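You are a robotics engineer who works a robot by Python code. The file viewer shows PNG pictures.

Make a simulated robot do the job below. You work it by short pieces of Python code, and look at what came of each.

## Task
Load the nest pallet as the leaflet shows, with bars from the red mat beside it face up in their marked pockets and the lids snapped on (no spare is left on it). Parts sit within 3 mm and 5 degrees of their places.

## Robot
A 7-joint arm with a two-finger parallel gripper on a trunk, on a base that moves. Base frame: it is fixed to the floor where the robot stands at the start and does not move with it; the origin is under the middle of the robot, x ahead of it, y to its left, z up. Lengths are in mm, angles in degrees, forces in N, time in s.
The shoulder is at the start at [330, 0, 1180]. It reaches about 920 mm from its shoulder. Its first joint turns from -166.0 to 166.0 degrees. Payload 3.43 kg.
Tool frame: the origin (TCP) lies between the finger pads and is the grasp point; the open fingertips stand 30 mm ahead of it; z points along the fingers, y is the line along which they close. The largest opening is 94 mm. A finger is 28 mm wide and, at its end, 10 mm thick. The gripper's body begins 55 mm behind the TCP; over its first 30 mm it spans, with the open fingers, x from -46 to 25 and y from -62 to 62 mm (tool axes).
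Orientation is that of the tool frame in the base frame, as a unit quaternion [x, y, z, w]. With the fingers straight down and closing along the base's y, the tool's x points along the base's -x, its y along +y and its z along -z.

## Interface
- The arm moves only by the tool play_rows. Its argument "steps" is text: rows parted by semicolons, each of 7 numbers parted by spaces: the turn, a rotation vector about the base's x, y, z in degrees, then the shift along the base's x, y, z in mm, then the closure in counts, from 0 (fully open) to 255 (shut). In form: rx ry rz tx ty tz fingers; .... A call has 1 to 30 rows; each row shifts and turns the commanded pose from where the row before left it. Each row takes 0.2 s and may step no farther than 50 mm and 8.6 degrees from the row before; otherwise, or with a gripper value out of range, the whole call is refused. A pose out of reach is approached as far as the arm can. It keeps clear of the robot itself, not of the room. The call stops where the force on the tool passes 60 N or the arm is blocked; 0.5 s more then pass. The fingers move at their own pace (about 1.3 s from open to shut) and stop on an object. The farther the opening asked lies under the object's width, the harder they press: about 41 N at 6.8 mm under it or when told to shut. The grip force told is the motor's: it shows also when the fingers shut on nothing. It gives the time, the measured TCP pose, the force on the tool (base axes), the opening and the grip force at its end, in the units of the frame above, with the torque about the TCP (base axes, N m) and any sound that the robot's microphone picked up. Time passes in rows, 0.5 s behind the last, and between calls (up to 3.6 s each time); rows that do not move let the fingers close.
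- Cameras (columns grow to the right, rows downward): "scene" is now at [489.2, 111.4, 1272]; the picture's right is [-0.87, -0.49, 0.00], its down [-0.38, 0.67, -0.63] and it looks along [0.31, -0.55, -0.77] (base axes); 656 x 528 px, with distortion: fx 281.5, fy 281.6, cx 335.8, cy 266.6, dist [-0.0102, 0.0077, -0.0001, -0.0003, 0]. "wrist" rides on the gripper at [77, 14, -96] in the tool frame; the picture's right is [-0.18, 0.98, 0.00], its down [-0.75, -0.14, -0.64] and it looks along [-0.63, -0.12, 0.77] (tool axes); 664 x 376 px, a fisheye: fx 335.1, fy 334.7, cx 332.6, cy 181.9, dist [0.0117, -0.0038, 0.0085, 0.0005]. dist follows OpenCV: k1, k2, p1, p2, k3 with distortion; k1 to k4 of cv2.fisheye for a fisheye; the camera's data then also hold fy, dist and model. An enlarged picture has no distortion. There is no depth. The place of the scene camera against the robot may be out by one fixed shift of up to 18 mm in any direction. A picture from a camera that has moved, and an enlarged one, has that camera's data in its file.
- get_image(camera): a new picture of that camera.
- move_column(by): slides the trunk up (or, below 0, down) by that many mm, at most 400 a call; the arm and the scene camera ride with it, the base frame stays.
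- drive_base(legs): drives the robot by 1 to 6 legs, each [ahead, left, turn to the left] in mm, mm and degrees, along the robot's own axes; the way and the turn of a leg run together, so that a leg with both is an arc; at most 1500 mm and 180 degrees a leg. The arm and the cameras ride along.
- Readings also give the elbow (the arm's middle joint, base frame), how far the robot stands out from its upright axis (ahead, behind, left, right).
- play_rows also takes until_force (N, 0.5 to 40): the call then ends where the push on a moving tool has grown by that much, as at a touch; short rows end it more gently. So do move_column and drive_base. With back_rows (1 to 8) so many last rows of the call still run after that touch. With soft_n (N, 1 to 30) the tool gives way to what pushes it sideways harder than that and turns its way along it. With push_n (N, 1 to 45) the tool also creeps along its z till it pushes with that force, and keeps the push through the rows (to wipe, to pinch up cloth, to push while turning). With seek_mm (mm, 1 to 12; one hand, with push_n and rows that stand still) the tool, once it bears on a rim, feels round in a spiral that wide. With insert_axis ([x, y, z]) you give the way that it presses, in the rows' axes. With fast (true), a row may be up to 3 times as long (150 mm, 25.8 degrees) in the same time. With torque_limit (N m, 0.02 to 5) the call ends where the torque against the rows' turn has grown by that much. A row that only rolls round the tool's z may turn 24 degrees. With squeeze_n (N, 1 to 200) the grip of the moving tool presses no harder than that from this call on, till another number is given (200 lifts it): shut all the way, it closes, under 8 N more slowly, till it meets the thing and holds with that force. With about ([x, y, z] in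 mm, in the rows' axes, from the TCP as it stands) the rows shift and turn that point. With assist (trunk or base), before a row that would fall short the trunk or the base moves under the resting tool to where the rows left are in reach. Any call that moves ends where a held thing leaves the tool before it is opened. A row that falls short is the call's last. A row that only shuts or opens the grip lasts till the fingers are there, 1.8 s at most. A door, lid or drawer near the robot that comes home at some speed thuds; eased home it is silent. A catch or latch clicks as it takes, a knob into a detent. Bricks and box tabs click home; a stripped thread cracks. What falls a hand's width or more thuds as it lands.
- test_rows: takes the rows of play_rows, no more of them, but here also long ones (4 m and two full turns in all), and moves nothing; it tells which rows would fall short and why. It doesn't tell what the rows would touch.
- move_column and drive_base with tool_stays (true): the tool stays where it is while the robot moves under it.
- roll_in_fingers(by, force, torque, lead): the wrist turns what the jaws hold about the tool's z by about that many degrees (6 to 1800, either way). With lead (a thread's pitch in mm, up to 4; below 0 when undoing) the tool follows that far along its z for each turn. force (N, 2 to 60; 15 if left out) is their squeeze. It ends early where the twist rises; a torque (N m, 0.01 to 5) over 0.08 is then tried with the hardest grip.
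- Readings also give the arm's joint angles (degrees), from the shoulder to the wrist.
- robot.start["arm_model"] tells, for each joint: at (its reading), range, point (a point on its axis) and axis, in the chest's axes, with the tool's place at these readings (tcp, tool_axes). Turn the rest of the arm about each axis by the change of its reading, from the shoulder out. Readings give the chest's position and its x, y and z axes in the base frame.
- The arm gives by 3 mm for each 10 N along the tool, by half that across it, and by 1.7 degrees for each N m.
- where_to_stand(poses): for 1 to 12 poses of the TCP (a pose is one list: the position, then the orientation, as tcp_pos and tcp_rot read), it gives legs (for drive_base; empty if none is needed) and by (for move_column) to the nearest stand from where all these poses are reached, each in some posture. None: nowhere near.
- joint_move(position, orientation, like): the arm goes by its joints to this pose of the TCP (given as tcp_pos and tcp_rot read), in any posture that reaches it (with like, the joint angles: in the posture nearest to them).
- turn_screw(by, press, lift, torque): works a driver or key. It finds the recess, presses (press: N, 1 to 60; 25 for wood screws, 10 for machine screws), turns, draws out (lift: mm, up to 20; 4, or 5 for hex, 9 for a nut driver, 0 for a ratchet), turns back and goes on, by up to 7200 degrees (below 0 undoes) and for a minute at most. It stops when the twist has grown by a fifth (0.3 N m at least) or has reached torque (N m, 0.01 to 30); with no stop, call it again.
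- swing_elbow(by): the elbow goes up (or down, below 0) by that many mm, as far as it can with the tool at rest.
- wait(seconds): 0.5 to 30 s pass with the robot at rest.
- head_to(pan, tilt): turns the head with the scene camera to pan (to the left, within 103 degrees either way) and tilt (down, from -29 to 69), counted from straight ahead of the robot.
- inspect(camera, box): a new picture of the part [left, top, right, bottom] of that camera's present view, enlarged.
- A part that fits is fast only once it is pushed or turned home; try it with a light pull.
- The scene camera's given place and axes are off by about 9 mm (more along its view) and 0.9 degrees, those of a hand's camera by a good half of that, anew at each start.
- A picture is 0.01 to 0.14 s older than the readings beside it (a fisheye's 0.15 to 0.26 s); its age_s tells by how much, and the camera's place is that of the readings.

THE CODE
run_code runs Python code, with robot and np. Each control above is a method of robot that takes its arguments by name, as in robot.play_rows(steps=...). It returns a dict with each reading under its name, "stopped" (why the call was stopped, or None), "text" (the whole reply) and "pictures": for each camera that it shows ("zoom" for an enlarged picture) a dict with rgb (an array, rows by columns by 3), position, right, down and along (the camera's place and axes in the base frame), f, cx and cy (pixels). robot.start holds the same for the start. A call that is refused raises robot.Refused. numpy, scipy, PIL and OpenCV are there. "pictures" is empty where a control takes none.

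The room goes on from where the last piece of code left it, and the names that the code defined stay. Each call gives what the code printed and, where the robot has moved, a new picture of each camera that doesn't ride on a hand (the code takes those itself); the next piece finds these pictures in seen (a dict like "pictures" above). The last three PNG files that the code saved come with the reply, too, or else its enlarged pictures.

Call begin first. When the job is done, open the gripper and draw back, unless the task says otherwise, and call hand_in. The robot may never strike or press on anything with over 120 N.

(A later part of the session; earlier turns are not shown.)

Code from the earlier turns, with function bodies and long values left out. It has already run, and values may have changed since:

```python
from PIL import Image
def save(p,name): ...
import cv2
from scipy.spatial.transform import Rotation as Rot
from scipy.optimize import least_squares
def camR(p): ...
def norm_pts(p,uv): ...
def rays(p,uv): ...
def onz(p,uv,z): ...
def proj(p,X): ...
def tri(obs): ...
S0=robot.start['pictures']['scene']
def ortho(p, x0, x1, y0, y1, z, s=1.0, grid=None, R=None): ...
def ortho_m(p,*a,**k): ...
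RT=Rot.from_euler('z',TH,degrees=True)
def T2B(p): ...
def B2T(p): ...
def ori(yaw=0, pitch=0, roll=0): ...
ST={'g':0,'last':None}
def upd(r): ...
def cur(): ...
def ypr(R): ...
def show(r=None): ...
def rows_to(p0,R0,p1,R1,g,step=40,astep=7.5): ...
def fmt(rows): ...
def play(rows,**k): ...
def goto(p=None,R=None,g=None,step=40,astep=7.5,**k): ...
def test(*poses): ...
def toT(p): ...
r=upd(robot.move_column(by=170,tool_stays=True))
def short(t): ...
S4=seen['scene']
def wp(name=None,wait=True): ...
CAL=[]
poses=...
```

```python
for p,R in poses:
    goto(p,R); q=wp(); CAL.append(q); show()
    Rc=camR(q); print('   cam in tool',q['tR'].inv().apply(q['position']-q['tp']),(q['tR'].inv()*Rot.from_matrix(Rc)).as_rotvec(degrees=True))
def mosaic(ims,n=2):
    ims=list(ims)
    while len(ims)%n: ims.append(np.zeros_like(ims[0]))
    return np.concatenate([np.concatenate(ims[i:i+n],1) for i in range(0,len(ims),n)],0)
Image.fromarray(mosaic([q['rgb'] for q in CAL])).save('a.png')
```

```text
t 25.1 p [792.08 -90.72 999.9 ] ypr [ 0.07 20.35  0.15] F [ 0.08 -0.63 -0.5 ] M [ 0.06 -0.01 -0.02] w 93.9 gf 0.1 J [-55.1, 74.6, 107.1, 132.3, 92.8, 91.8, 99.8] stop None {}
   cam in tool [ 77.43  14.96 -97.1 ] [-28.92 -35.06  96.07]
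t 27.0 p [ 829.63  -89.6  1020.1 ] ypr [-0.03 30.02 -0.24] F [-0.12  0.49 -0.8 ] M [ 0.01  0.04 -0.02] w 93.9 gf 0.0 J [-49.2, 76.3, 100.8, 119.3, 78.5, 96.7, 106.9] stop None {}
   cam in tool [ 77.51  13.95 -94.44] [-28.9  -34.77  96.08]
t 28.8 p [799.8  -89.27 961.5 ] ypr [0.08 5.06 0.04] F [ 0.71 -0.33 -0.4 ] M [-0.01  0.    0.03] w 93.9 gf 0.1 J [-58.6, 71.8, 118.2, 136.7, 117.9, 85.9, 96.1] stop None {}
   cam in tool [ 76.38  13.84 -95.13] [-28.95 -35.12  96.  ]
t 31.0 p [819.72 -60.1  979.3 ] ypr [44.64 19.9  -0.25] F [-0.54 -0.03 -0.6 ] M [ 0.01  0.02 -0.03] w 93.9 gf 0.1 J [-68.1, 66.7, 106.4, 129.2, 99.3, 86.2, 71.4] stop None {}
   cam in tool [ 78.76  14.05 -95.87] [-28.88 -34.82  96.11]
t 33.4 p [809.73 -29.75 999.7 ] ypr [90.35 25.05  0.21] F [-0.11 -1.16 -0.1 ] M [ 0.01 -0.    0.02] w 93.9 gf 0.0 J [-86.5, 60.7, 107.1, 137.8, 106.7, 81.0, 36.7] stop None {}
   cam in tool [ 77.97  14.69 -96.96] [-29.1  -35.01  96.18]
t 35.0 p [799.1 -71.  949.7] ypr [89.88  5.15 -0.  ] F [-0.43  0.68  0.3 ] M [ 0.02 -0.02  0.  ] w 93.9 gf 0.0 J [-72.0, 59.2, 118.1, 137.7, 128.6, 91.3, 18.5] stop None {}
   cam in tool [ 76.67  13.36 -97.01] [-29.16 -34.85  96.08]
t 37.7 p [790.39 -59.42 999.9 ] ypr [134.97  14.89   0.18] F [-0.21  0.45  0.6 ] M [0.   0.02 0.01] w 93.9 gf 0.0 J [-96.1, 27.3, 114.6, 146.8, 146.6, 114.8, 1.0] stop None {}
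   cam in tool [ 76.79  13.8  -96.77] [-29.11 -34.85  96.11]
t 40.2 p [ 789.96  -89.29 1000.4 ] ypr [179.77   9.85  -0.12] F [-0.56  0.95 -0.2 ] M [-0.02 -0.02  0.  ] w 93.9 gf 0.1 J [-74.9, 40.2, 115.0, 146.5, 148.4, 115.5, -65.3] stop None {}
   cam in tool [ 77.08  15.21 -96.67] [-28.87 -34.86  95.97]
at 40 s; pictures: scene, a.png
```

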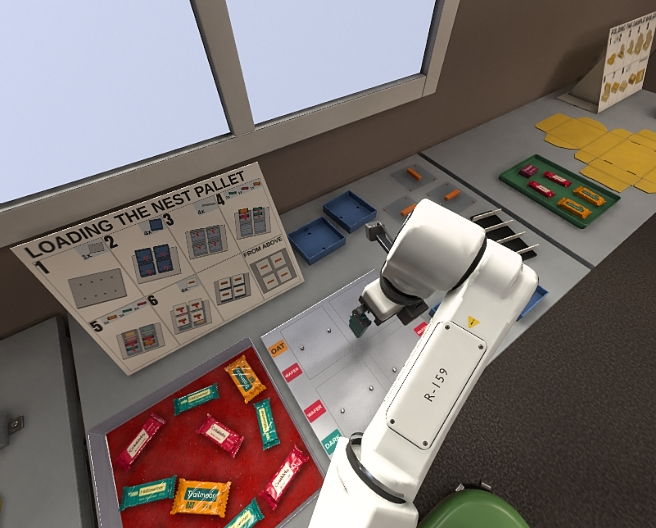

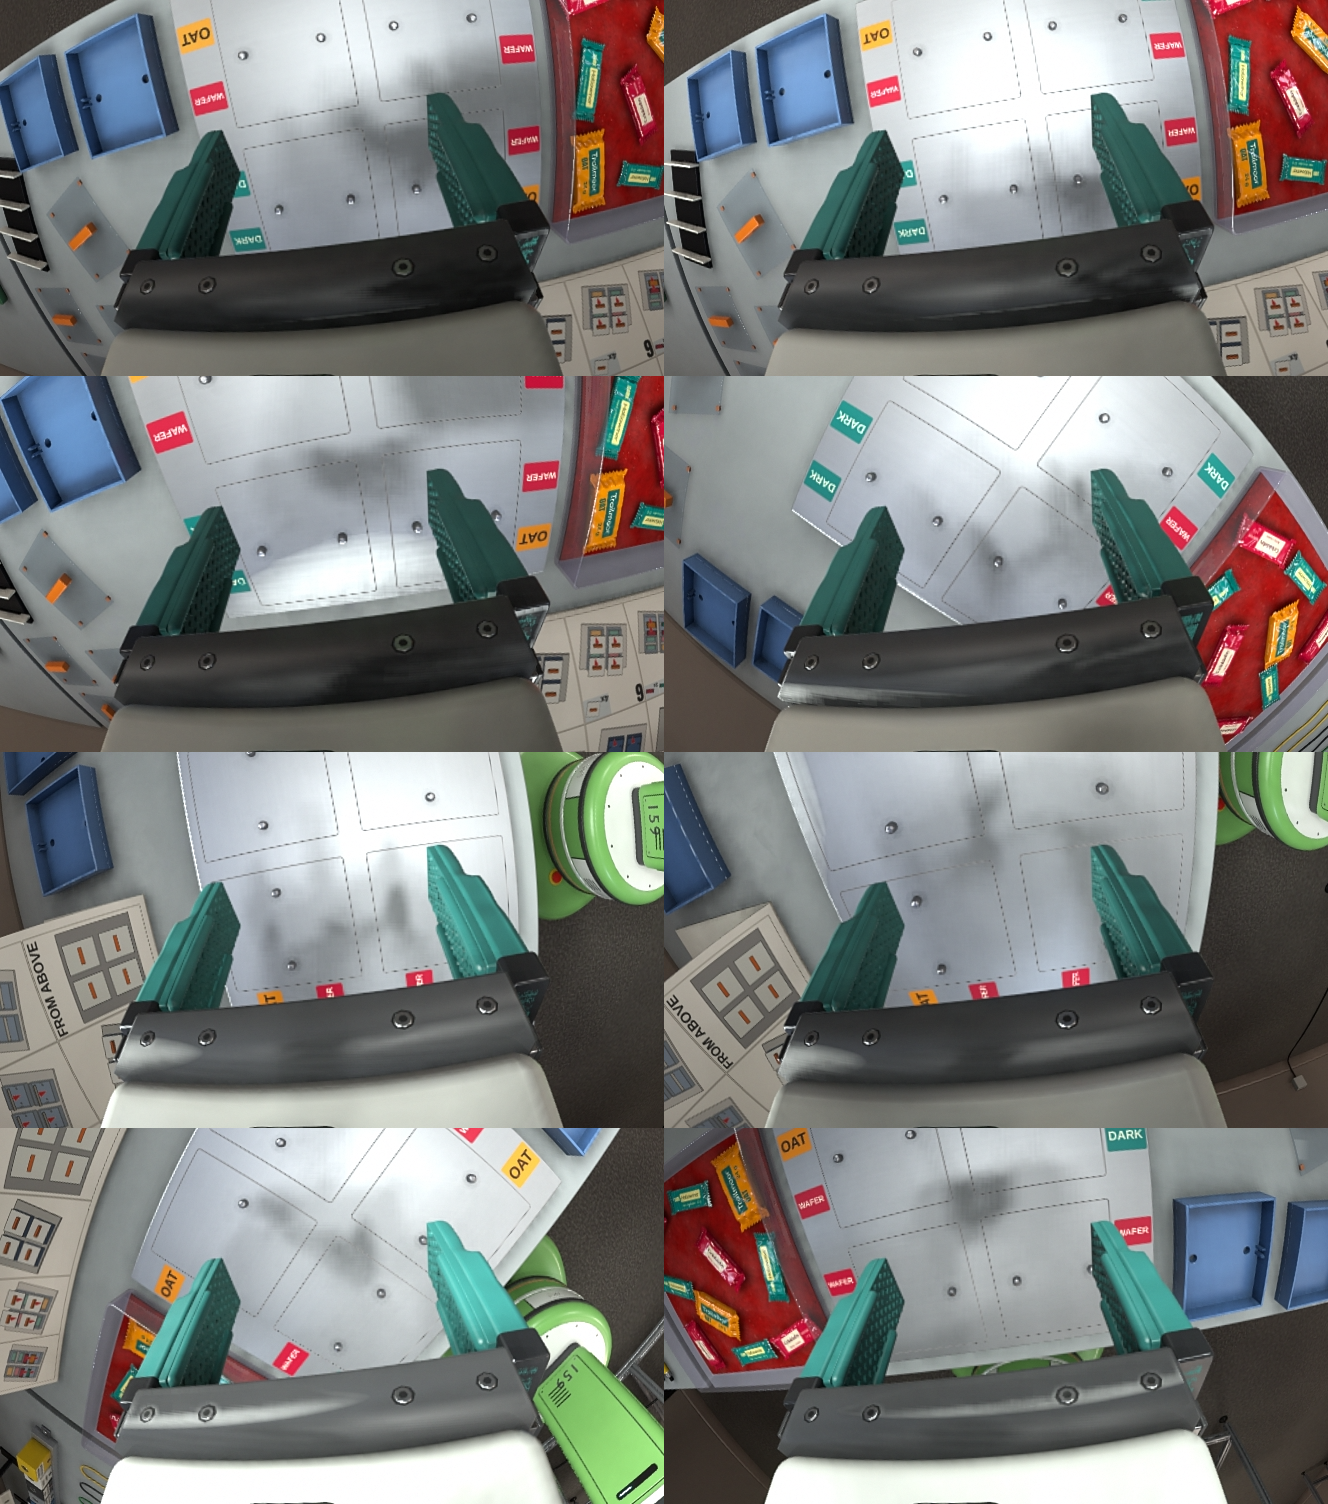

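```python
goto([840,-90,1000],ori(90,10)); goto([850,-90,1000],ori(0,25)); show()
CAL.append(wp())
GM=np.zeros((376,664),np.uint8)
cv2.fillPoly(GM,[np.array([(95,376),(110,310),(115,260),(130,240),(172,165),(203,128),(226,125),(244,170),(238,225),(232,245),(435,226),(424,150),(423,90),(452,88),(470,118),(488,120),(530,195),(555,215),(552,260),(545,300),(568,376)])],255)
def ortho_w(q,x0,x1,y0,y1,z,s=1.0,mask=True,grid=None):
    im=ortho(q,x0,x1,y0,y1,z,s,grid)
    if mask and q['rgb'].shape[:2]==GM.shape and q.get('model')=='fisheye':
        m=dict(q); m['rgb']=255-GM
        mm=ortho(m,x0,x1,y0,y1,z,s)>250
        im=im*mm[...,None]
    return im
Image.fromarray(mosaic([ortho_w(q,640,960,-280,120,826,1.2,grid=100) for q in CAL],3)).save('a.png')
```

```text
t 46.0 p [ 850.22  -91.01 1002.7 ] ypr [-0.06 24.87 -0.05] F [-0.27 -0.13  0.  ] M [ 0.02 -0.   -0.01] w 93.9 gf 0.1 J [-47.0, 80.8, 106.1, 117.7, 82.0, 87.9, 108.9] stop None {}
at 47 s; pictures: scene, a.png
```

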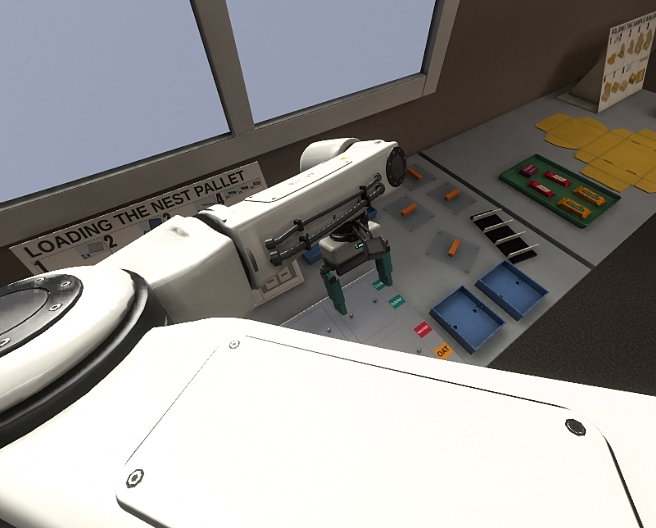

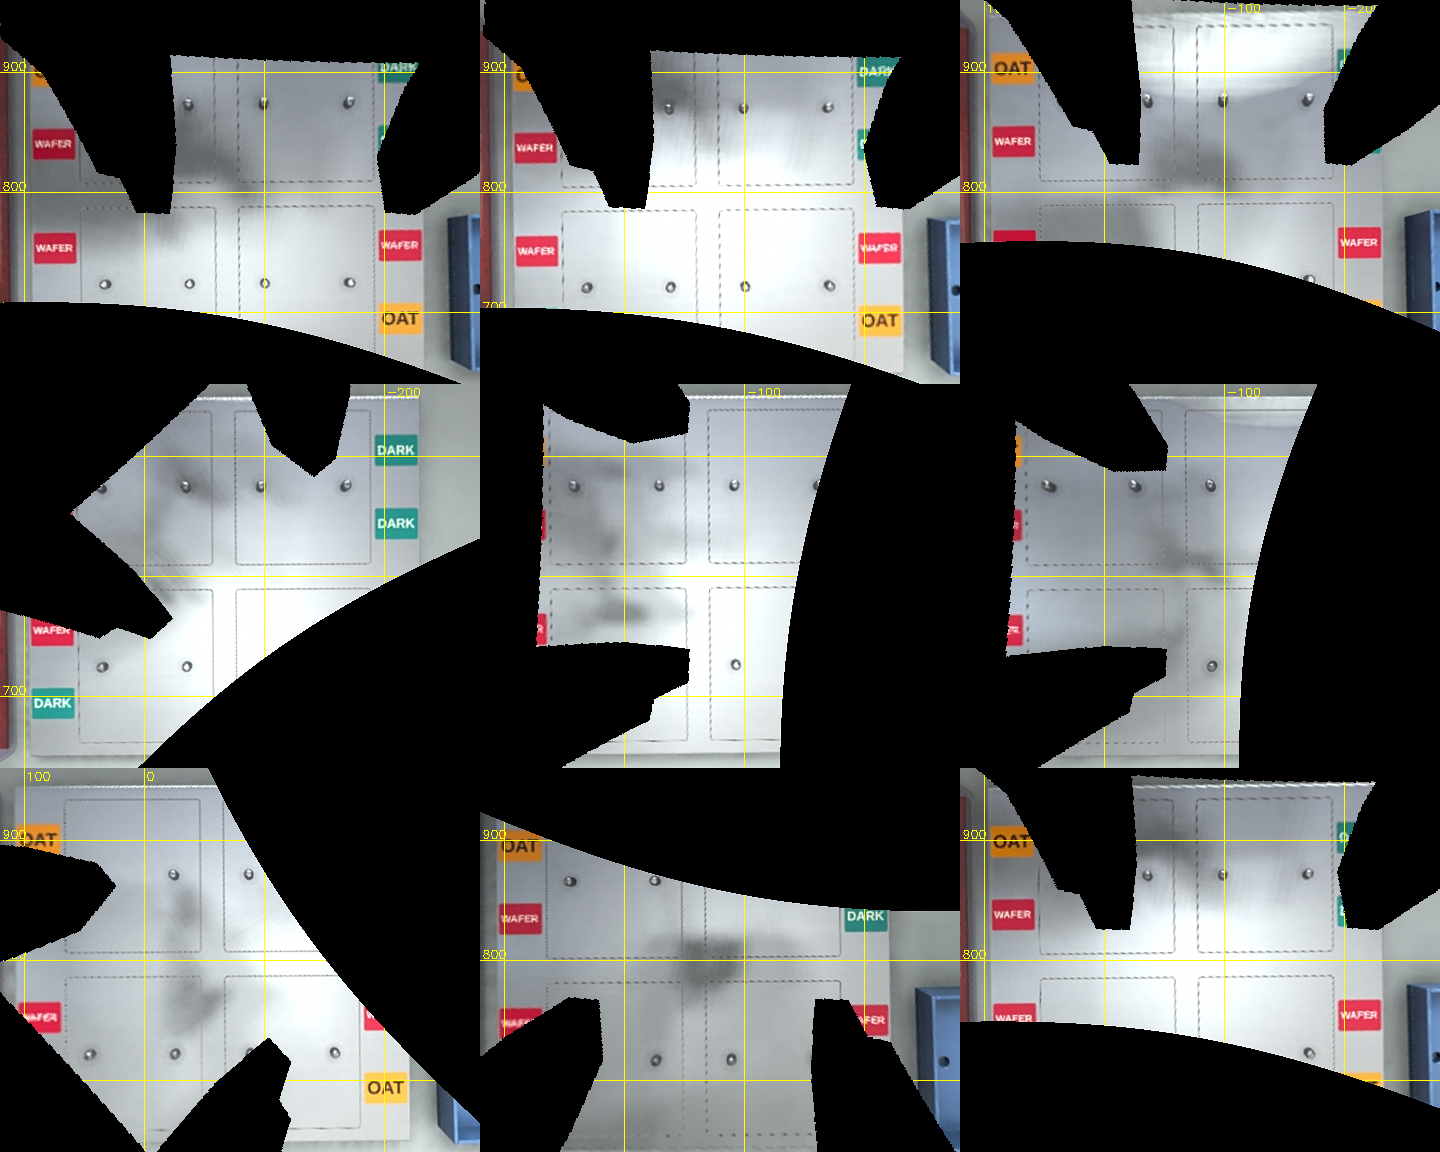

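```python
from scipy.ndimage import map_coordinates, gaussian_filter1d
HE=np.zeros(6)  # correction in camera axes: rotvec deg, shift mm
def corr(q,he=None,ex=None):
    he=HE if he is None else he
    R0=camR(q); U,_,Vt=np.linalg.svd(R0); R0=U@Vt
    R=R0@Rot.from_rotvec(he[:3],degrees=True).as_matrix(); o=q['position']+R0@he[3:]
    if ex is not None:
        R=Rot.from_rotvec(ex[:3],degrees=True).as_matrix()@R; o=o+ex[3:]
    c=dict(q); c['right'],c['down'],c['along']=R.T; c['position']=o
    return c
def P2T(pal,xy):  # pal=(u,v,z,yaw)
    xy=np.asarray(xy,float).reshape(-1,2); a=np.radians(pal[3]); c,s=np.cos(a),np.sin(a)
    return np.stack([pal[0]+c*xy[:,0]-s*xy[:,1],pal[1]+s*xy[:,0]+c*xy[:,1],np.full(len(xy),pal[2])],1)
def T2P(pal,X):
    X=np.asarray(X,float).reshape(-1,X.shape[-1] if hasattr(X,'shape') else len(X)); a=np.radians(pal[3]); c,s=np.cos(a),np.sin(a); d=X[:,:2]-pal[:2]
    return np.stack([c*d[:,0]+s*d[:,1],-s*d[:,0]+c*d[:,1]],1)
def samp(img,uv): return map_coordinates(img,[uv[:,1],uv[:,0]],order=1,mode='nearest')
def visible(q,uv):
    h,w=q['rgb'].shape[:2]
    ok=(uv[:,0]>2)&(uv[:,0]<w-3)&(uv[:,1]>2)&(uv[:,1]<h-3)
    if q.get('model')=='fisheye':
        ok&=samp(GM.astype(float),uv)<1
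    return ok
G=np.array([10.5,140.,10.,122.5]) # inner/outer u, inner/outer v of dashed outlines
def find_lines(c,pal,G,win):
    g=c['rgb'].astype(float).mean(2); out=[]
    offs=np.arange(-win-2,win+2.01,0.2); al=np.arange(-6,6.01,0.5)
    for ax in (0,1):
        for gi in (0,1):
            for sg in (-1,1):
                val=sg*G[ax*2+gi]; lo,hi=G[(1-ax)*2],G[(1-ax)*2+1]
                for s2 in (-1,1):
                    for t in np.arange(lo+12,hi-11,10):
                        O,A=np.meshgrid(offs,al,indexing='ij'); xy=np.zeros((O.size,2)); xy[:,ax]=val+O.ravel(); xy[:,1-ax]=s2*t+A.ravel()
                        uv=proj(c,P2T(pal,xy))
                        if not visible(c,uv).all(): continue
                        pr=samp(g,uv).reshape(O.shape).mean(1)
                        d=gaussian_filter1d(pr,3.5,order=2,mode='nearest')/pr.mean()
                        i=10+np.argmax(d[10:-10])
                        if d[i]<0.0012 or i in (10,len(d)-11): continue
                        sub=0.5*(d[i-1]-d[i+1])/(d[i-1]-2*d[i]+d[i+1])
                        p=np.zeros(2); p[ax]=val+offs[i]+0.2*sub; p[1-ax]=s2*t
                        out.append((ax,gi,sg,*proj(c,P2T(pal,p))[0]))
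    return np.array(out)
cen=[(799,-70),(796,-69),(801,-68.3),(799,-66.7),(800,-61.7),(800,-59),(796.7,-56.7),(792.5,-58.3),(796,-68.3)]
OBS=[find_lines(q,np.array([*c,826,0.3]),G,4) for q,c in zip(CAL,cen)]
print([len(o) for o in OBS])
def res_view(c,o,pal,G):
    xy=T2P(pal,onz(c,o[:,3:5],pal[2])); ax=o[:,0].astype(int)
    return xy[np.arange(len(o)),ax]-o[:,2]*G[ax*2+o[:,1].astype(int)]
def fit(views,OBS,x0,sig=None):
    n=len(views)
    def f(x):
        he,pal,G=x[:6],x[6:10],x[10:14]; r=[]
        for i,(q,o) in enumerate(zip(views,OBS)):
            ex=x[14+6*i:20+6*i] if sig else None
            r.append(res_view(corr(q,he,ex),o,pal,G)/0.25)
            if sig: r.append(ex/np.array([sig[0]]*3+[sig[1]]*3))
        r.append(he/np.array([.6,.6,.6,5,5,5]))
        return np.concatenate(r)
    x=np.r_[x0[:14],np.zeros(6*n if sig else 0)]
    s=least_squares(f,x,loss='soft_l1')
    return s
s=fit(CAL,OBS,np.r_[np.zeros(6),797,-63,826,0.3,G]); x=s.x; print(x)
for q,o in zip(CAL,OBS):
    r=res_view(corr(q,x[:6]),o,x[6:10],x[10:14]); print(len(r),np.median(r[o[:,0]==0]).round(2),np.median(r[o[:,0]==1]).round(2),r.std().round(2))
```

```text
[77, 87, 90, 77, 95, 84, 95, 86, 95]
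[  0.33   0.61  -0.93   2.72   2.96 -10.61 795.03 -63.01 836.55   1.56  10.23 137.62   9.74 122.06]
77 0.87 0.24 0.93
87 -0.14 -0.06 0.36
90 0.48 -0.33 0.45
77 -0.85 -0.99 0.15
95 0.09 0.9 0.43
84 -0.37 -0.11 0.19
95 -0.12 0.41 0.26
86 0.32 -0.2 0.3
95 -0.14 -0.02 0.24
at 47 s; pictures: none, as the robot has not moved
```

```python
OBS=[]
for q in CAL:
    OBS.append(find_lines(corr(q,x[:6]),x[6:10],x[10:14],2.5))
s=fit(CAL,OBS,x,sig=(0.1,0.5)); x=s.x; print(x[:14]); 
cov=np.linalg.inv(s.jac.T@s.jac); print(np.sqrt(np.diag(cov))[:14])
for i,(q,o) in enumerate(zip(CAL,OBS)):
    r=res_view(corr(q,x[:6],x[14+6*i:20+6*i]),o,x[6:10],x[10:14]); print(len(r),r.std().round(2),x[14+6*i:20+6*i])
def zoom(box,cam='wrist',name=None):
    z=toT(robot.inspect(camera=cam,box=[int(b) for b in box])['pictures']['zoom'])
    if name: save(z,name)
    return z
z=zoom([150,80,500,260],name='a.png'); print({k:v for k,v in z.items() if k!='rgb'},z['rgb'].shape); print({k:v for k,v in CAL[-1].items() if k!='rgb'})
z=zoom([270,120,400,200],name='b.png')
```

```text
[  0.28   0.22  -0.13   3.32   2.03  -8.61 795.35 -63.4  837.43   0.66  10.13 136.07   9.64 120.8 ]
[0.05 0.11 0.23 0.39 1.   2.45 0.35 0.34 2.14 0.25 0.09 1.21 0.09 1.07]
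81 0.05 [-0.02  0.06  0.04 -0.2   0.22 -0.63]
91 0.06 [ 0.04 -0.   -0.05  0.25  0.2   1.39]
90 0.07 [ 0.04 -0.03 -0.01 -0.68 -0.17  0.91]
83 0.03 [ 0.08 -0.07  0.08  0.52  0.38  0.13]
99 0.06 [-0.09  0.05  0.02  0.09 -0.95 -0.37]
84 0.06 [ 0.04 -0.07 -0.04  0.3   0.03 -0.01]
95 0.05 [-0.01 -0.05  0.03 -0.13 -0.65  0.01]
87 0.06 [-0.02  0.04  0.01 -0.4   0.25  0.07]
99 0.06 [-0.04  0.04 -0.11  0.09  0.05 -0.75]
{'position': array([ 819.79,  -76.57, 1122.9 ]), 'right': array([ 0.16,  0.98, -0.08]), 'down': array([ 0.95, -0.14,  0.27]), 'along': array([ 0.25, -0.12, -0.96]), 'f': 558.9, 'cx': 349.2, 'cy': 355.8, 'age_s': 0.229} (664, 664, 3)
{'position': array([ 819.79,  -76.57, 1122.9 ]), 'right': array([ 0.16,  0.98, -0.08]), 'down': array([ 0.95, -0.14,  0.27]), 'along': array([ 0.25, -0.12, -0.96]), 'f': 335.1, 'cx': 332.6, 'cy': 181.9, 'fy': 334.7, 'dist': array([ 0.01, -0.  ,  0.01,  0.  ]), 'model': 'fisheye', 'age_s': 0.229, 'tp': array([ 850.04,  -91.09, 1002.6 ]), 'tR': Rotation.from_matrix(array([[-0.91, -0.  , -0.42],
                            [-0.  ,  1.  , -0.  ],
                            [ 0.42, -0.  , -0.91]])), 'w': 93.9, 'J': [-47.0, 80.8, 106.1, 117.7, 82.0, 87.9, 108.8]}
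at 47 s; pictures: a.png, b.png
```

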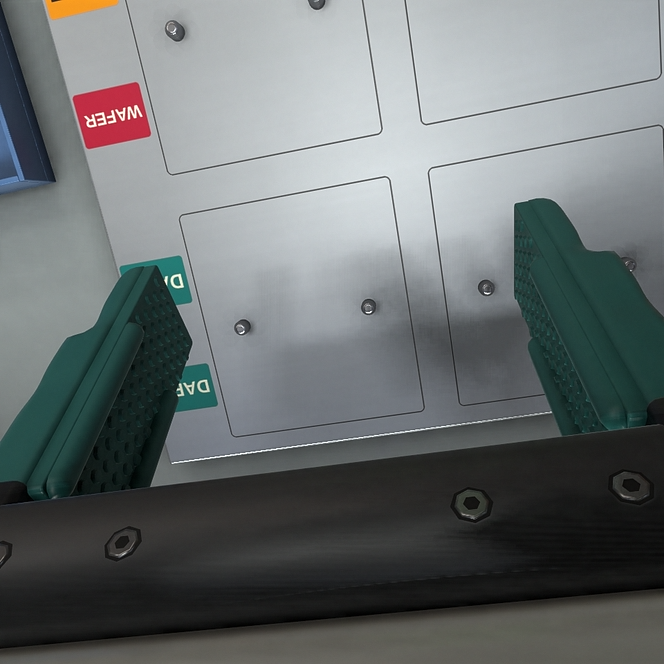

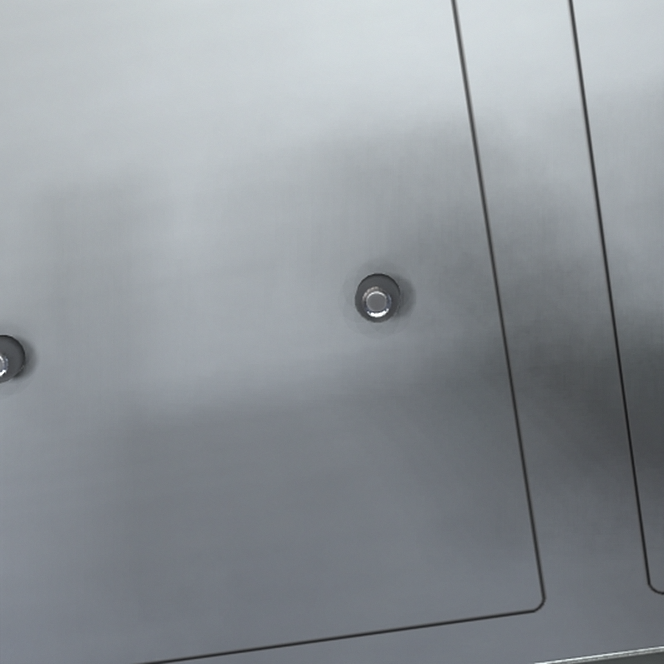

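```python
CT_p=np.mean([q['tR'].inv().apply(q['position']-q['tp']) for q in CAL],0)
CT_R=Rot.concatenate([q['tR'].inv()*Rot.from_matrix(camR(q)) for q in CAL]).mean()
print(CT_p,CT_R.as_matrix().T)
def intool(z,he=None):
    c=dict(z); c['position']=CT_p.copy(); c['right'],c['down'],c['along']=CT_R.as_matrix().T
    return corr(c,he)
FZ=[]
for g in (0,128):
    if g: play([[0,0,0,0,0,0,g]]); ST['g']=g; upd(robot.wait(seconds=0.5))
    w=ST['last']['gripper_width']
    if g==0: boxes=[[180,110,260,190],[400,80,480,160]]
    else: boxes=[[235,100,315,180],[345,85,425,165]]
    for b,sy in zip(boxes,(-1,1)):
        z=zoom(b); z['w']=w; z['sy']=sy; FZ.append(z)
ims=[]
for z in FZ:
    im=z['rgb'].copy()
    for he,col in ((np.zeros(6),(255,0,0)),(x[:6],(255,255,0))):
        for uv in proj(intool(z,he),[[14,z['sy']*z['w']/2,30],[-14,z['sy']*z['w']/2,30]]):
            cv2.circle(im,tuple(np.round(uv).astype(int)),3,col,-1)
    ims.append(im); print(z['w'],z['f'],z['cx'],z['cy'],im.shape)
Image.fromarray(mosaic(ims)).save('a.png')
```

```text
[ 77.42  14.26 -96.25] [[-0.18  0.98 -0.  ]
 [-0.75 -0.14 -0.64]
 [-0.63 -0.12  0.77]]
93.9 2401.0 1191.6 581.8 (664, 664, 3)
93.9 2362.8 -482.6 807.4 (664, 664, 3)
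46.8 2477.0 775.6 657.2 (664, 664, 3)
46.8 2477.0 -74.3 772.3 (664, 664, 3)
at 48 s; pictures: scene, a.png
```

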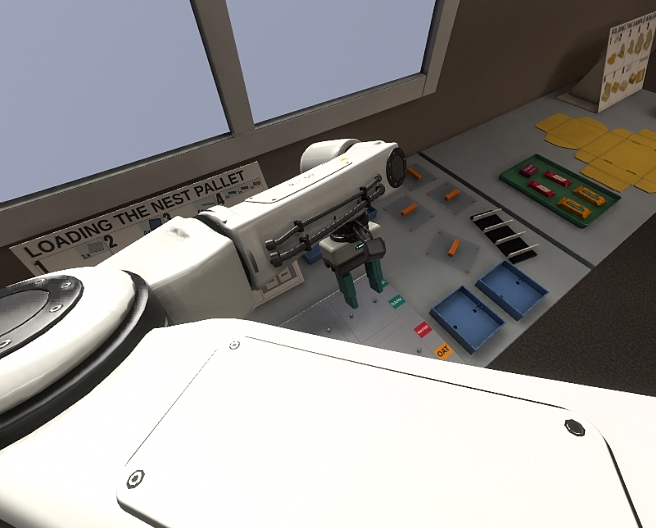

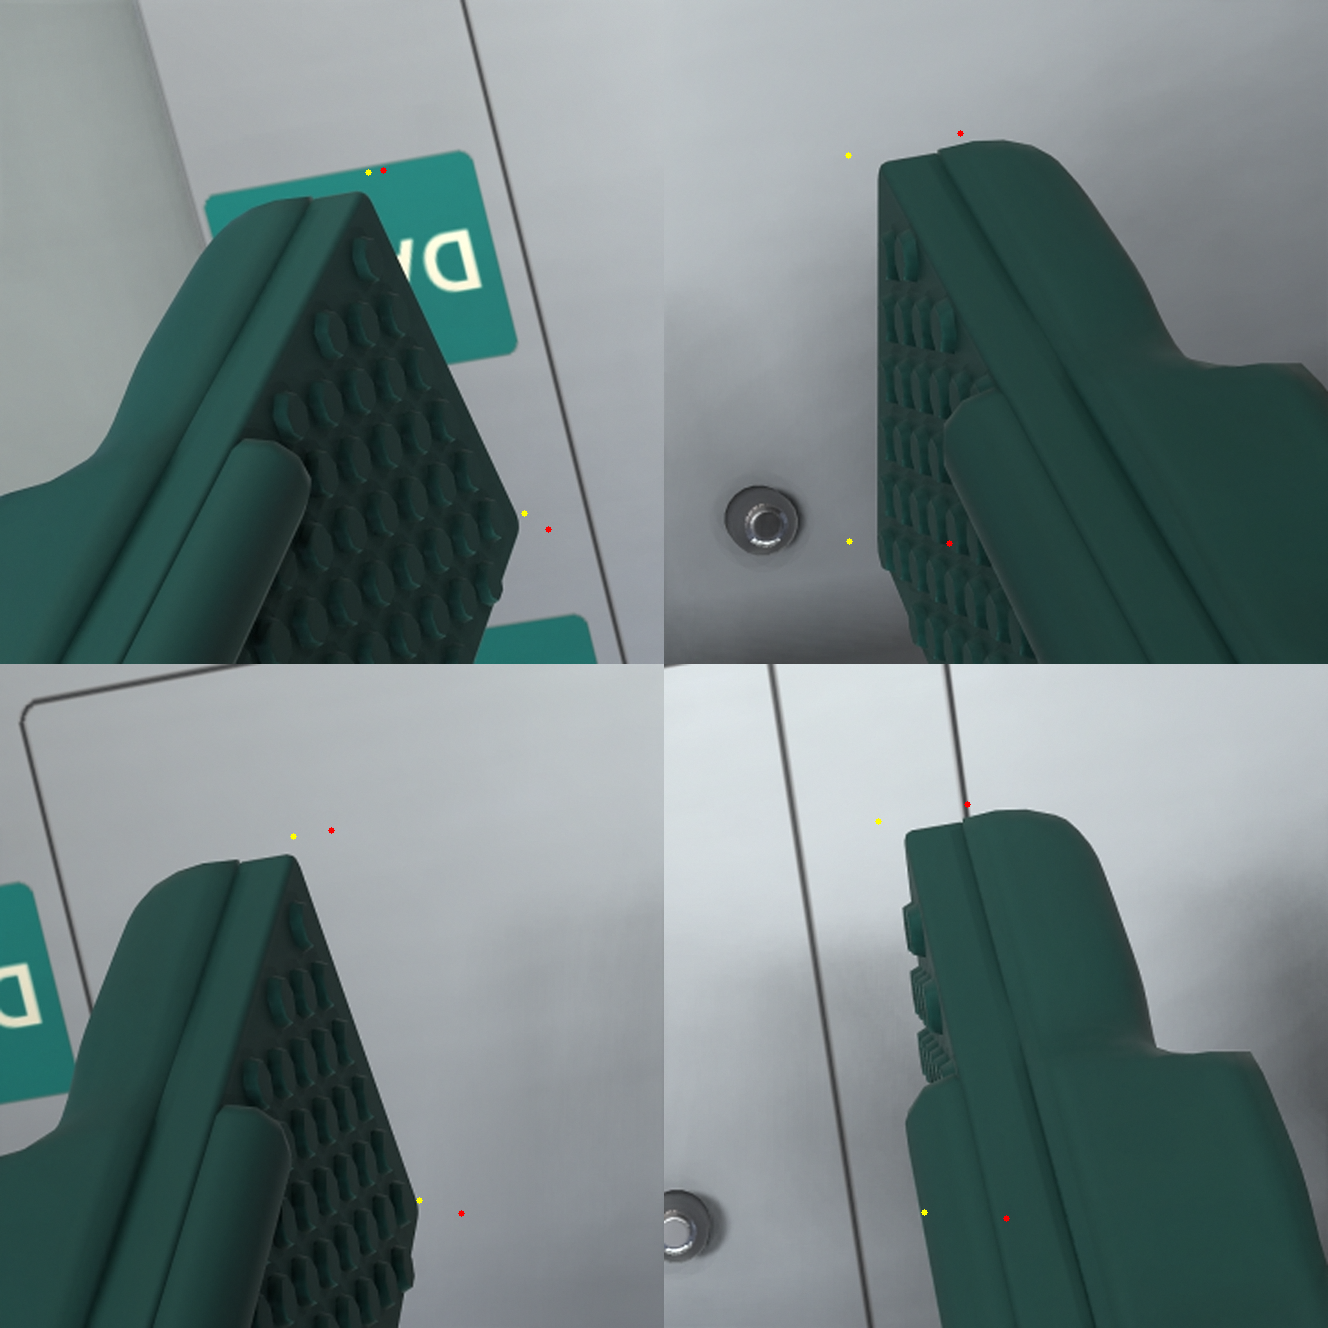

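```python
FO=[(0,1,(366,190)),(0,-1,(521,526)),(1,1,(215,164)),(1,-1,(215,560)),(2,1,(295,190)),(2,-1,(420,549)),(3,1,(240,168))]
def fit2(views,OBS,x0,sig=(0.07,0.7),zprior=None):
    n=len(views)
    def f(x):
        he,pal,G=x[:6],x[6:10],x[10:14]; hx,dl,zt,x0_=x[14:18]; r=[]
        for i,(q,o) in enumerate(zip(views,OBS)):
            ex=x[18+6*i:24+6*i]
            r.append(res_view(corr(q,he,ex),o,pal,G)/0.15)
            r.append(ex/np.array([sig[0]]*3+[sig[1]]*3))
        for i,sx,uv in FO:
            z=FZ[i]; r.append((proj(intool(z,he),[x0_+sx*hx,z['sy']*(z['w']/2+dl),zt])[0]-uv)/2.0)
        r.append(np.array([(hx-14)/0.5,(dl-0.5)/0.7,(zt-30)/0.7,x0_/0.3]))
        r.append(he/np.array([.6,.6,.6,5,5,5]))
        if zprior: r.append([(pal[2]-zprior)/0.5])
        return np.concatenate(r)
    x=np.r_[x0[:14],14,.5,30,0,np.zeros(6*n)]
    return least_squares(f,x,loss='soft_l1')
s=fit2(CAL,OBS,x); x=s.x; print(x[:18]); print(np.sqrt(np.diag(np.linalg.inv(s.jac.T@s.jac)))[:18]); print(x[18:].reshape(-1,6)); print(s.fun[-24:])
HE=x[:6].copy(); PAL=x[6:10].copy(); G=x[10:14].copy()
```

```text
[  0.31   0.17  -0.05   2.65   1.53  -6.54 795.63 -64.06 838.96   0.56   9.99 134.26   9.51 119.2   13.75   0.4   29.51  -0.33]
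[0.04 0.05 0.08 0.14 0.53 0.98 0.34 0.39 2.07 0.09 0.08 1.06 0.08 0.94 0.1  0.16 0.83 0.41]
[[-0.02  0.02  0.04  0.43  0.66 -0.88]
 [ 0.06  0.   -0.06  0.7   0.55  0.83]
 [ 0.05 -0.05 -0.   -0.19  0.13  1.3 ]
 [ 0.05 -0.02  0.08  0.61  0.68  0.19]
 [-0.04  0.09  0.02 -0.31 -1.73 -0.65]
 [ 0.06 -0.07 -0.03 -0.14 -0.22  0.5 ]
 [ 0.01 -0.03  0.03 -0.54 -1.61 -0.2 ]
 [-0.09  0.01  0.01 -0.68 -0.39  0.06]
 [-0.03  0.04 -0.12  0.21  0.36 -1.05]]
[-0.63 -0.51  0.15  0.5  -0.01  0.38 -0.75 -5.72 -0.08 -0.57  0.04  0.44  0.23  0.58 -0.5  -0.14 -0.69 -1.1   0.51  0.28 -0.08  0.53  0.31 -1.31]
at 48 s; pictures: none, as the robot has not moved
```

```python
def pose_from_pallet(q,win=3,it=2,prior=(0.3,3)):
    ex=np.zeros(6)
    for k in range(it):
        o=find_lines(corr(q,HE,ex),PAL,G,win if k==0 else 1.5)
        s=least_squares(lambda e:np.r_[res_view(corr(q,HE,e),o,PAL,G)/0.1,e/np.array([prior[0]]*3+[prior[1]]*3)],ex,loss='soft_l1'); ex=s.x
    return ex,len(o),res_view(corr(q,HE,ex),o,PAL,G).std()
goto([795,-64,910],ori(0),g=235); show()
q=wp('a.png'); CAL.append(q); print(pose_from_pallet(q))
goto([795,-64,880],ori(0)); show()
r=play([[0,0,0,0,0,-1.5,235]]*14,until_force=3); show(); print(r['text'])
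upd(robot.wait(seconds=0.5)); show()
q=wp('b.png'); qt=q; print(q['position']-q['tR'].apply(CT_p), pose_from_pallet(q))
play([[0,0,0,0,0,25,235]]*2); show()
```

```text
t 49.5 p [795.63 -63.24 910.6 ] ypr [ 0.11  0.42 -0.21] F [ 0.2  -1.12 -0.8 ] M [ 0.01 -0.04  0.01] w 7.2 gf 0.0 J [-61.2, 73.9, 130.3, 134.1, 130.3, 75.2, 95.5] stop None {}
(array([ 0.12, -0.12,  0.01,  1.45, -1.35,  2.28]), 48, np.float64(0.07874445703784458))
t 50.6 p [795.81 -63.38 879.7 ] ypr [-0.37 -0.14 -0.09] F [-0.94  0.11  0.6 ] M [-0.    0.01  0.01] w 7.2 gf 0.0 J [-61.0, 71.0, 133.3, 130.1, 134.2, 73.4, 96.6] stop None {}
STOPPED: stopped in row 14: the force on the tool changed by as much as was asked; the commanded pose now lies on the row's line, as far along as the tool got
t 53.8 p [796.45 -64.73 861.8 ] ypr [-0.37 -0.14 -0.09] F [-0.14 -0.18  1.3 ] M [-0.02  0.    0.  ] w 7.2 gf 0.1 J [-60.6, 69.7, 134.8, 127.7, 135.7, 71.9, 96.9] stop stopped in row 14: the force on the tool changed by as much as was asked; the commanded pose now lies on the row's line, as far along as the tool got {}
time_s: 53.8
tcp_pos: [691.7, -400.1, 861.8]
tcp_rot: [0.223, 0.975, -0.001, 0.001]
wrist_force: [-0.2, -0.1, 1.3]
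wrist_torque: [-0.02, 0.01, 0.0]
gripper_width: 7.2
grasp_force: 0.1
joint angles: [-60.6, 69.7, 134.8, 127.7, 135.7, 71.9, 96.9]
elbow: [704.3, -81.1, 1193.7]
joints allow a turn about the tool's z of: [90.0, -320.0]
trunk travel left (down, up): [-545.0, 65.0]
robot x, y, heading: [115.7, -110.9, -25.6]
stands out: [692.0, 450.0, 354.0, 311.0]
chest position: [410.2, -253.2, 1349.5]
chest axes: [[0.902, -0.4318, -0.0002], [0.4318, 0.902, -0.0001], [0.0002, 0.0, 1.0]]
head pan, tilt: [-35.0, 54.9]
stopped in row 14: the force on the tool changed by as much as was asked; the commanded pose now lies on the row's line, as far along as the tool got
t 54.4 p [796.45 -64.73 861.8 ] ypr [-0.37 -0.14 -0.09] F [-0.49 -0.12  1.6 ] M [0.   0.01 0.  ] w 7.2 gf 0.0 J [-60.6, 69.7, 134.8, 127.7, 135.7, 71.9, 96.9] stop None {}
[796.72 -64.19 863.26] (array([ 1.18,  0.44,  0.53,  2.62, -4.11,  2.09]), 33, np.float64(0.19242780885888014))
t 56.3 p [795.6  -62.92 912.  ] ypr [-0.37 -0.11  0.03] F [ 0.62 -0.15  0.1 ] M [0.   0.   0.01] w 7.2 gf 0.1 J [-60.8, 74.7, 130.6, 134.5, 130.8, 74.8, 95.1] stop None {}
at 56 s; pictures: scene, a.png, b.png
```

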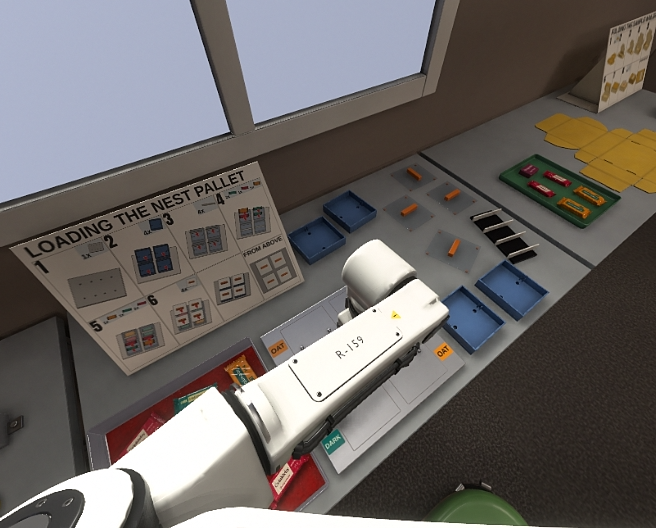

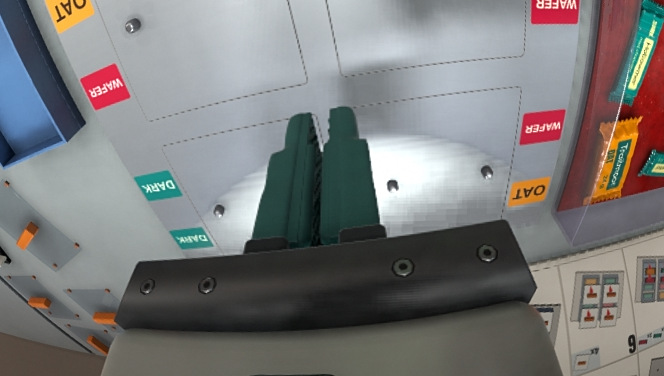

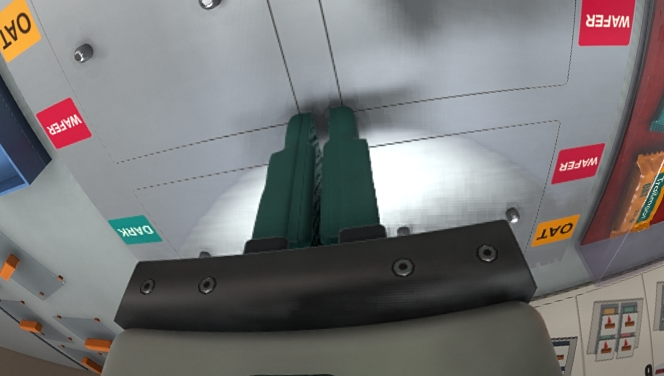

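```python
CAL.append(qt)
for q in CAL[len(OBS):]:
    ex,_,_=pose_from_pallet(q,win=5,it=3,prior=(1,5)); OBS.append(find_lines(corr(q,HE,ex),PAL,G,2))
for zp in (None,832.7):
  for rep in range(2):
    s=fit2(CAL,OBS,x,zprior=zp); x=s.x
    OBS=[find_lines(corr(q,x[:6],x[18+6*i:24+6*i]),x[6:10],x[10:14],2) for i,q in enumerate(CAL)]
  print(x[:18],s.cost); print(np.sqrt(np.diag(np.linalg.inv(s.jac.T@s.jac)))[:18]); print(x[18:].reshape(-1,6))
HE=x[:6].copy(); PAL=x[6:10].copy(); G=x[10:14].copy()
```

```text
[  0.29   0.17  -0.03   2.61   1.41  -7.05 795.64 -63.59 834.71   0.55  10.16 136.5    9.67 121.17  13.78   0.48  29.48  -0.12] 83.73144308077113
[0.03 0.05 0.08 0.13 0.54 0.95 0.31 0.35 1.67 0.09 0.06 0.81 0.06 0.72 0.1  0.16 0.82 0.29]
[[-0.03  0.03  0.05  0.02  0.98 -0.84]
 [ 0.06  0.01 -0.05  1.13  0.83  1.22]
 [ 0.06 -0.04  0.   -0.88  0.38  0.54]
 [ 0.03  0.    0.08  0.63  1.15 -0.12]
 [-0.06  0.09  0.02 -0.32 -0.94 -0.56]
 [ 0.04 -0.07 -0.03 -0.31 -0.61 -0.39]
 [ 0.   -0.06  0.03 -0.49 -1.62 -0.19]
 [-0.09 -0.01  0.02 -0.14 -0.61  0.05]
 [-0.03  0.03 -0.11  0.75  0.63 -0.97]
 [ 0.09 -0.07  0.    0.71 -0.48  0.67]
 [-0.03 -0.03 -0.03 -0.56  0.02  1.35]]
[  0.29   0.18  -0.04   2.58   1.07  -6.71 795.66 -63.59 832.91   0.56  10.21 137.19   9.72 121.78  13.78   0.47  29.9   -0.05] 85.38778806727873
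[0.03 0.05 0.08 0.13 0.38 0.79 0.32 0.35 0.52 0.09 0.04 0.48 0.04 0.43 0.1  0.16 0.57 0.26]
[[-0.03  0.03  0.05  0.04  0.94 -0.77]
 [ 0.06  0.01 -0.05  1.51  0.8   1.37]
 [ 0.05 -0.04  0.   -1.1   0.37  0.39]
 [ 0.03 -0.    0.08  0.7   1.24 -0.15]
 [-0.06  0.08  0.02 -0.32 -0.67 -0.49]
 [ 0.04 -0.07 -0.03 -0.35 -0.89 -0.59]
 [-0.   -0.06  0.03 -0.5  -1.71 -0.11]
 [-0.09 -0.01  0.02  0.03 -0.82  0.11]
 [-0.02  0.03 -0.11  1.12  0.55 -0.87]
 [ 0.09 -0.05  0.    0.42 -0.4   0.25]
 [-0.03 -0.03 -0.03 -0.88  0.11  0.69]]
at 56 s; pictures: none, as the robot has not moved
```

```python
def zc(box,name=None):
    z=corr(zoom(box)); 
    if name: save(z,name)
    return z
goto([760,-130,930],ori(0,10),g=0); q=wp()
z1=zc([130,0,480,200]); 
Image.fromarray(ortho(z1,650,810,-200,-50,PAL[2],5)).save('a.png')
goto([760,-310,960],ori(0,20)); q=wp('b.png'); show()
z2=zc([190,0,450,200],'c.png'); TV=[corr(q)]; TZ=[z2]
```

```text
t 60.1 p [ 757.58 -311.12  959.3 ] ypr [-0.2  20.07 -0.07] F [ 0.58 -0.28 -0.6 ] M [0.01 0.03 0.  ] w 93.8 gf 0.1 J [-21.1, 64.8, 103.8, 119.8, 98.9, 87.4, 78.8] stop None {}
at 60 s; pictures: scene, a.png, b.png, c.png
```

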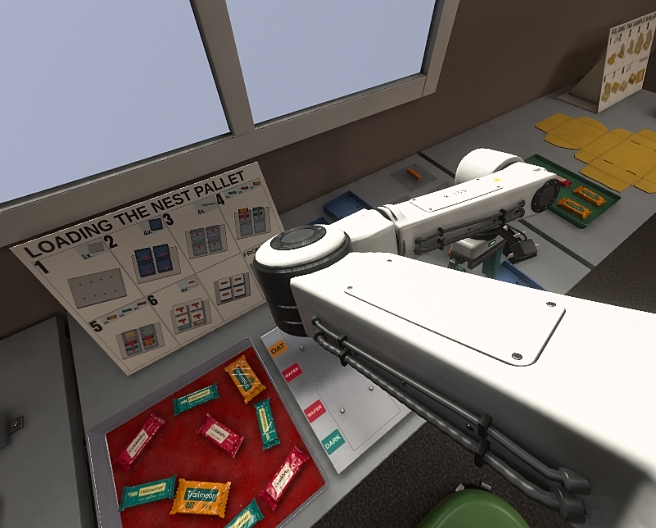

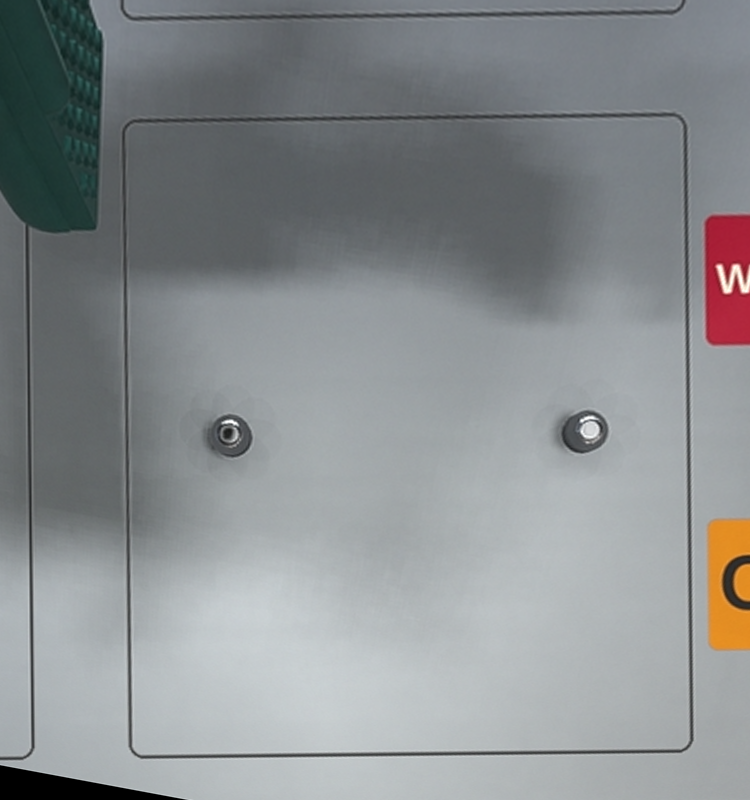

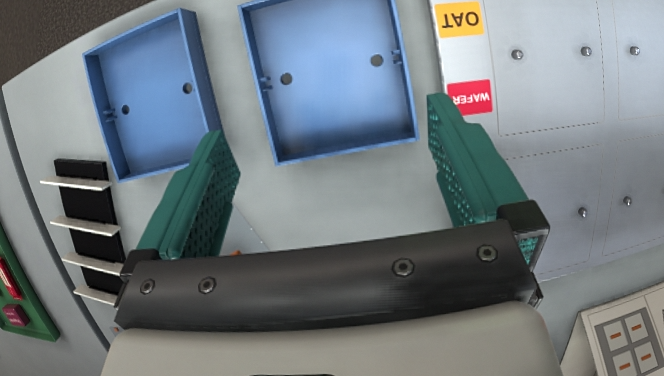

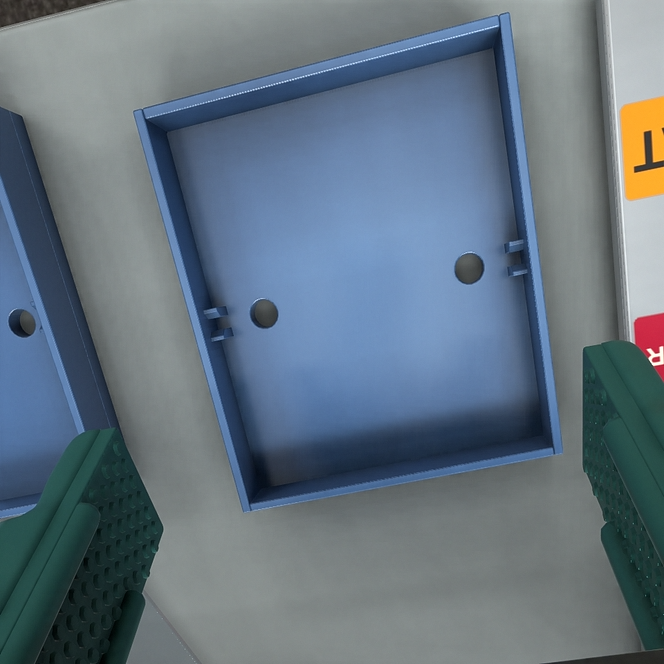

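```python
goto([740,-440,950],ori(0,10)); q=wp('a.png'); show(); TV.append(corr(q))
z3=zc([330,0,570,180],'b.png'); z4=zc([130,0,370,180],'c.png'); TZ+= [z3,z4]
```

```text
t 61.8 p [ 740.83 -439.96  950.3 ] ypr [ 0.36  9.85 -0.07] F [-0.09  0.18  0.3 ] M [ 0.01 -0.03 -0.02] w 93.8 gf 0.0 J [1.1, 64.6, 100.1, 108.6, 108.2, 85.4, 67.8] stop None {}
at 62 s; pictures: scene, a.png, b.png, c.png
```

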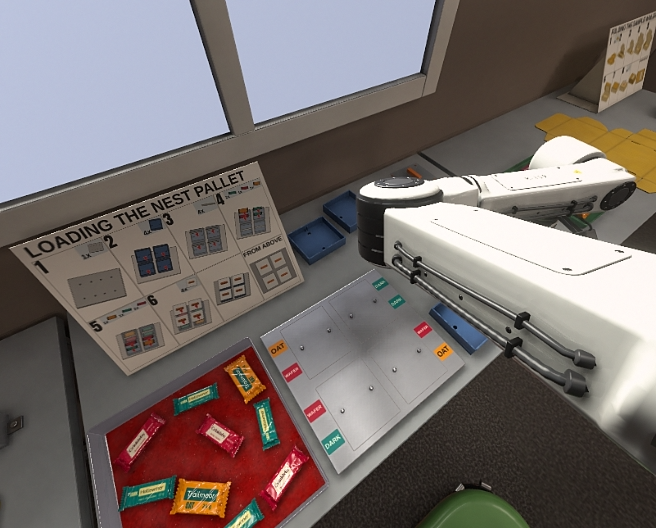

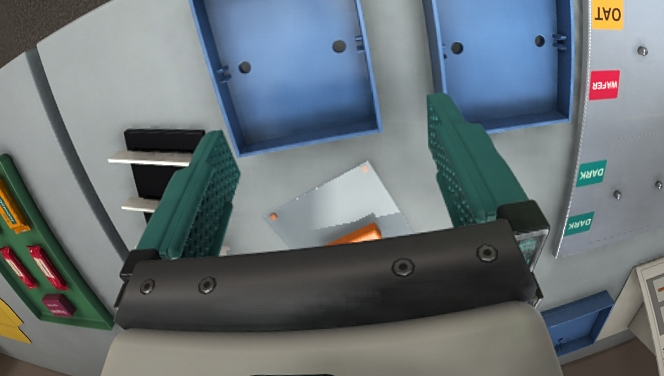

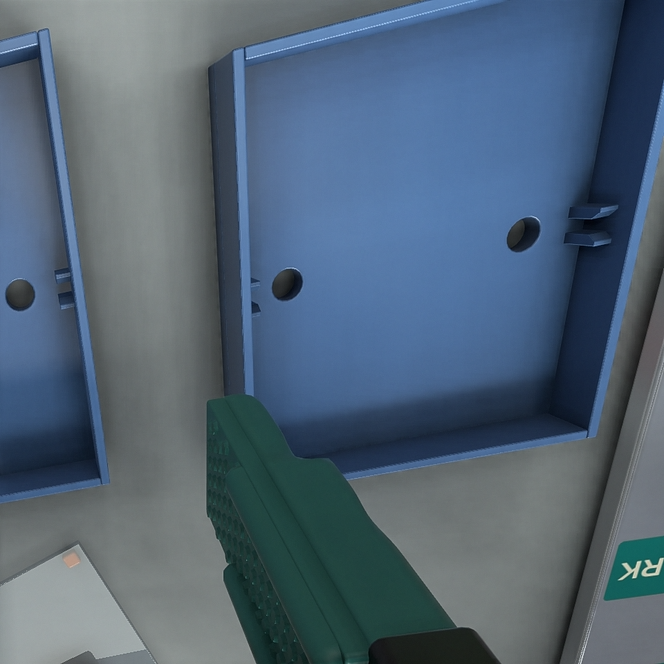

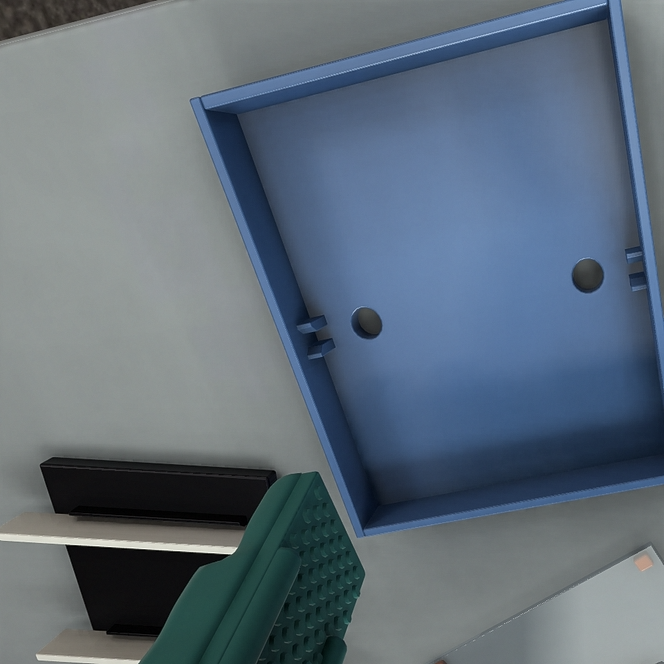

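```python
for n,a,b in [('rim nr',(134,111),(233,50)),('rim fl',(562,452),(596,436)),('hole r',(264,313),(287,284)),('hole l',(469,268),(524,233)),('floor fl',(541,431),(554,414)),('guide top',(522,240),(618,205))]:
    print(n,tri([(z2,a),(z3,b)]))
for zz in (852,855,858):
    P=onz(z2,[(134,111),(510,12),(562,452),(244,511)],zz); print(zz,P, np.linalg.norm(P-np.roll(P,1,0),axis=1))
for zz in (820,825,830): print(onz(z3,[(208,69)],zz), onz(z2,[(264,313),(469,268)],zz))
```

```text
rim nr (array([ 657.86, -365.97,  846.01]), [0.0021053841001612357, 0.0021053840999713204])
rim fl (array([ 777.07, -254.7 ,  847.39]), [0.1325385595256556, 0.13253855952571197])
hole r (array([ 718.7 , -344.95,  826.63]), [0.018432381389954827, 0.018432381389778593])
hole l (array([ 716.47, -275.46,  827.1 ]), [0.176170744372941, 0.1761707443728738])
floor fl (array([ 772.87, -258.78,  832.9 ]), [0.6402094047956969, 0.6402094047959342])
guide top (array([ 711.48, -259.71,  840.65]), [0.12973655682805155, 0.1297365568281207])
852 [[ 659.37 -364.12  852.  ]
 [ 656.16 -258.66  852.  ]
 [ 775.77 -255.42  852.  ]
 [ 778.97 -360.5   852.  ]] [119.65 105.5  119.66 105.13]
855 [[ 660.13 -363.19  855.  ]
 [ 656.95 -259.11  855.  ]
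 [ 775.01 -255.91  855.  ]
 [ 778.16 -359.63  855.  ]] [118.09 104.13 118.1  103.76]
858 [[ 660.89 -362.27  858.  ]
 [ 657.75 -259.56  858.  ]
 [ 774.25 -256.41  858.  ]
 [ 777.36 -358.75  858.  ]] [116.52 102.75 116.54 102.39]
[[ 658.37 -366.37  820.  ]] [[ 718.72 -346.29  820.  ]
 [ 716.62 -275.01  820.  ]]
[[ 658.8 -367.5  825. ]] [[ 718.69 -345.28  825.  ]
 [ 716.63 -275.36  825.  ]]
[[ 659.24 -368.63  830.  ]] [[ 718.67 -344.26  830.  ]
 [ 716.65 -275.71  830.  ]]
at 62 s; pictures: none, as the robot has not moved
```

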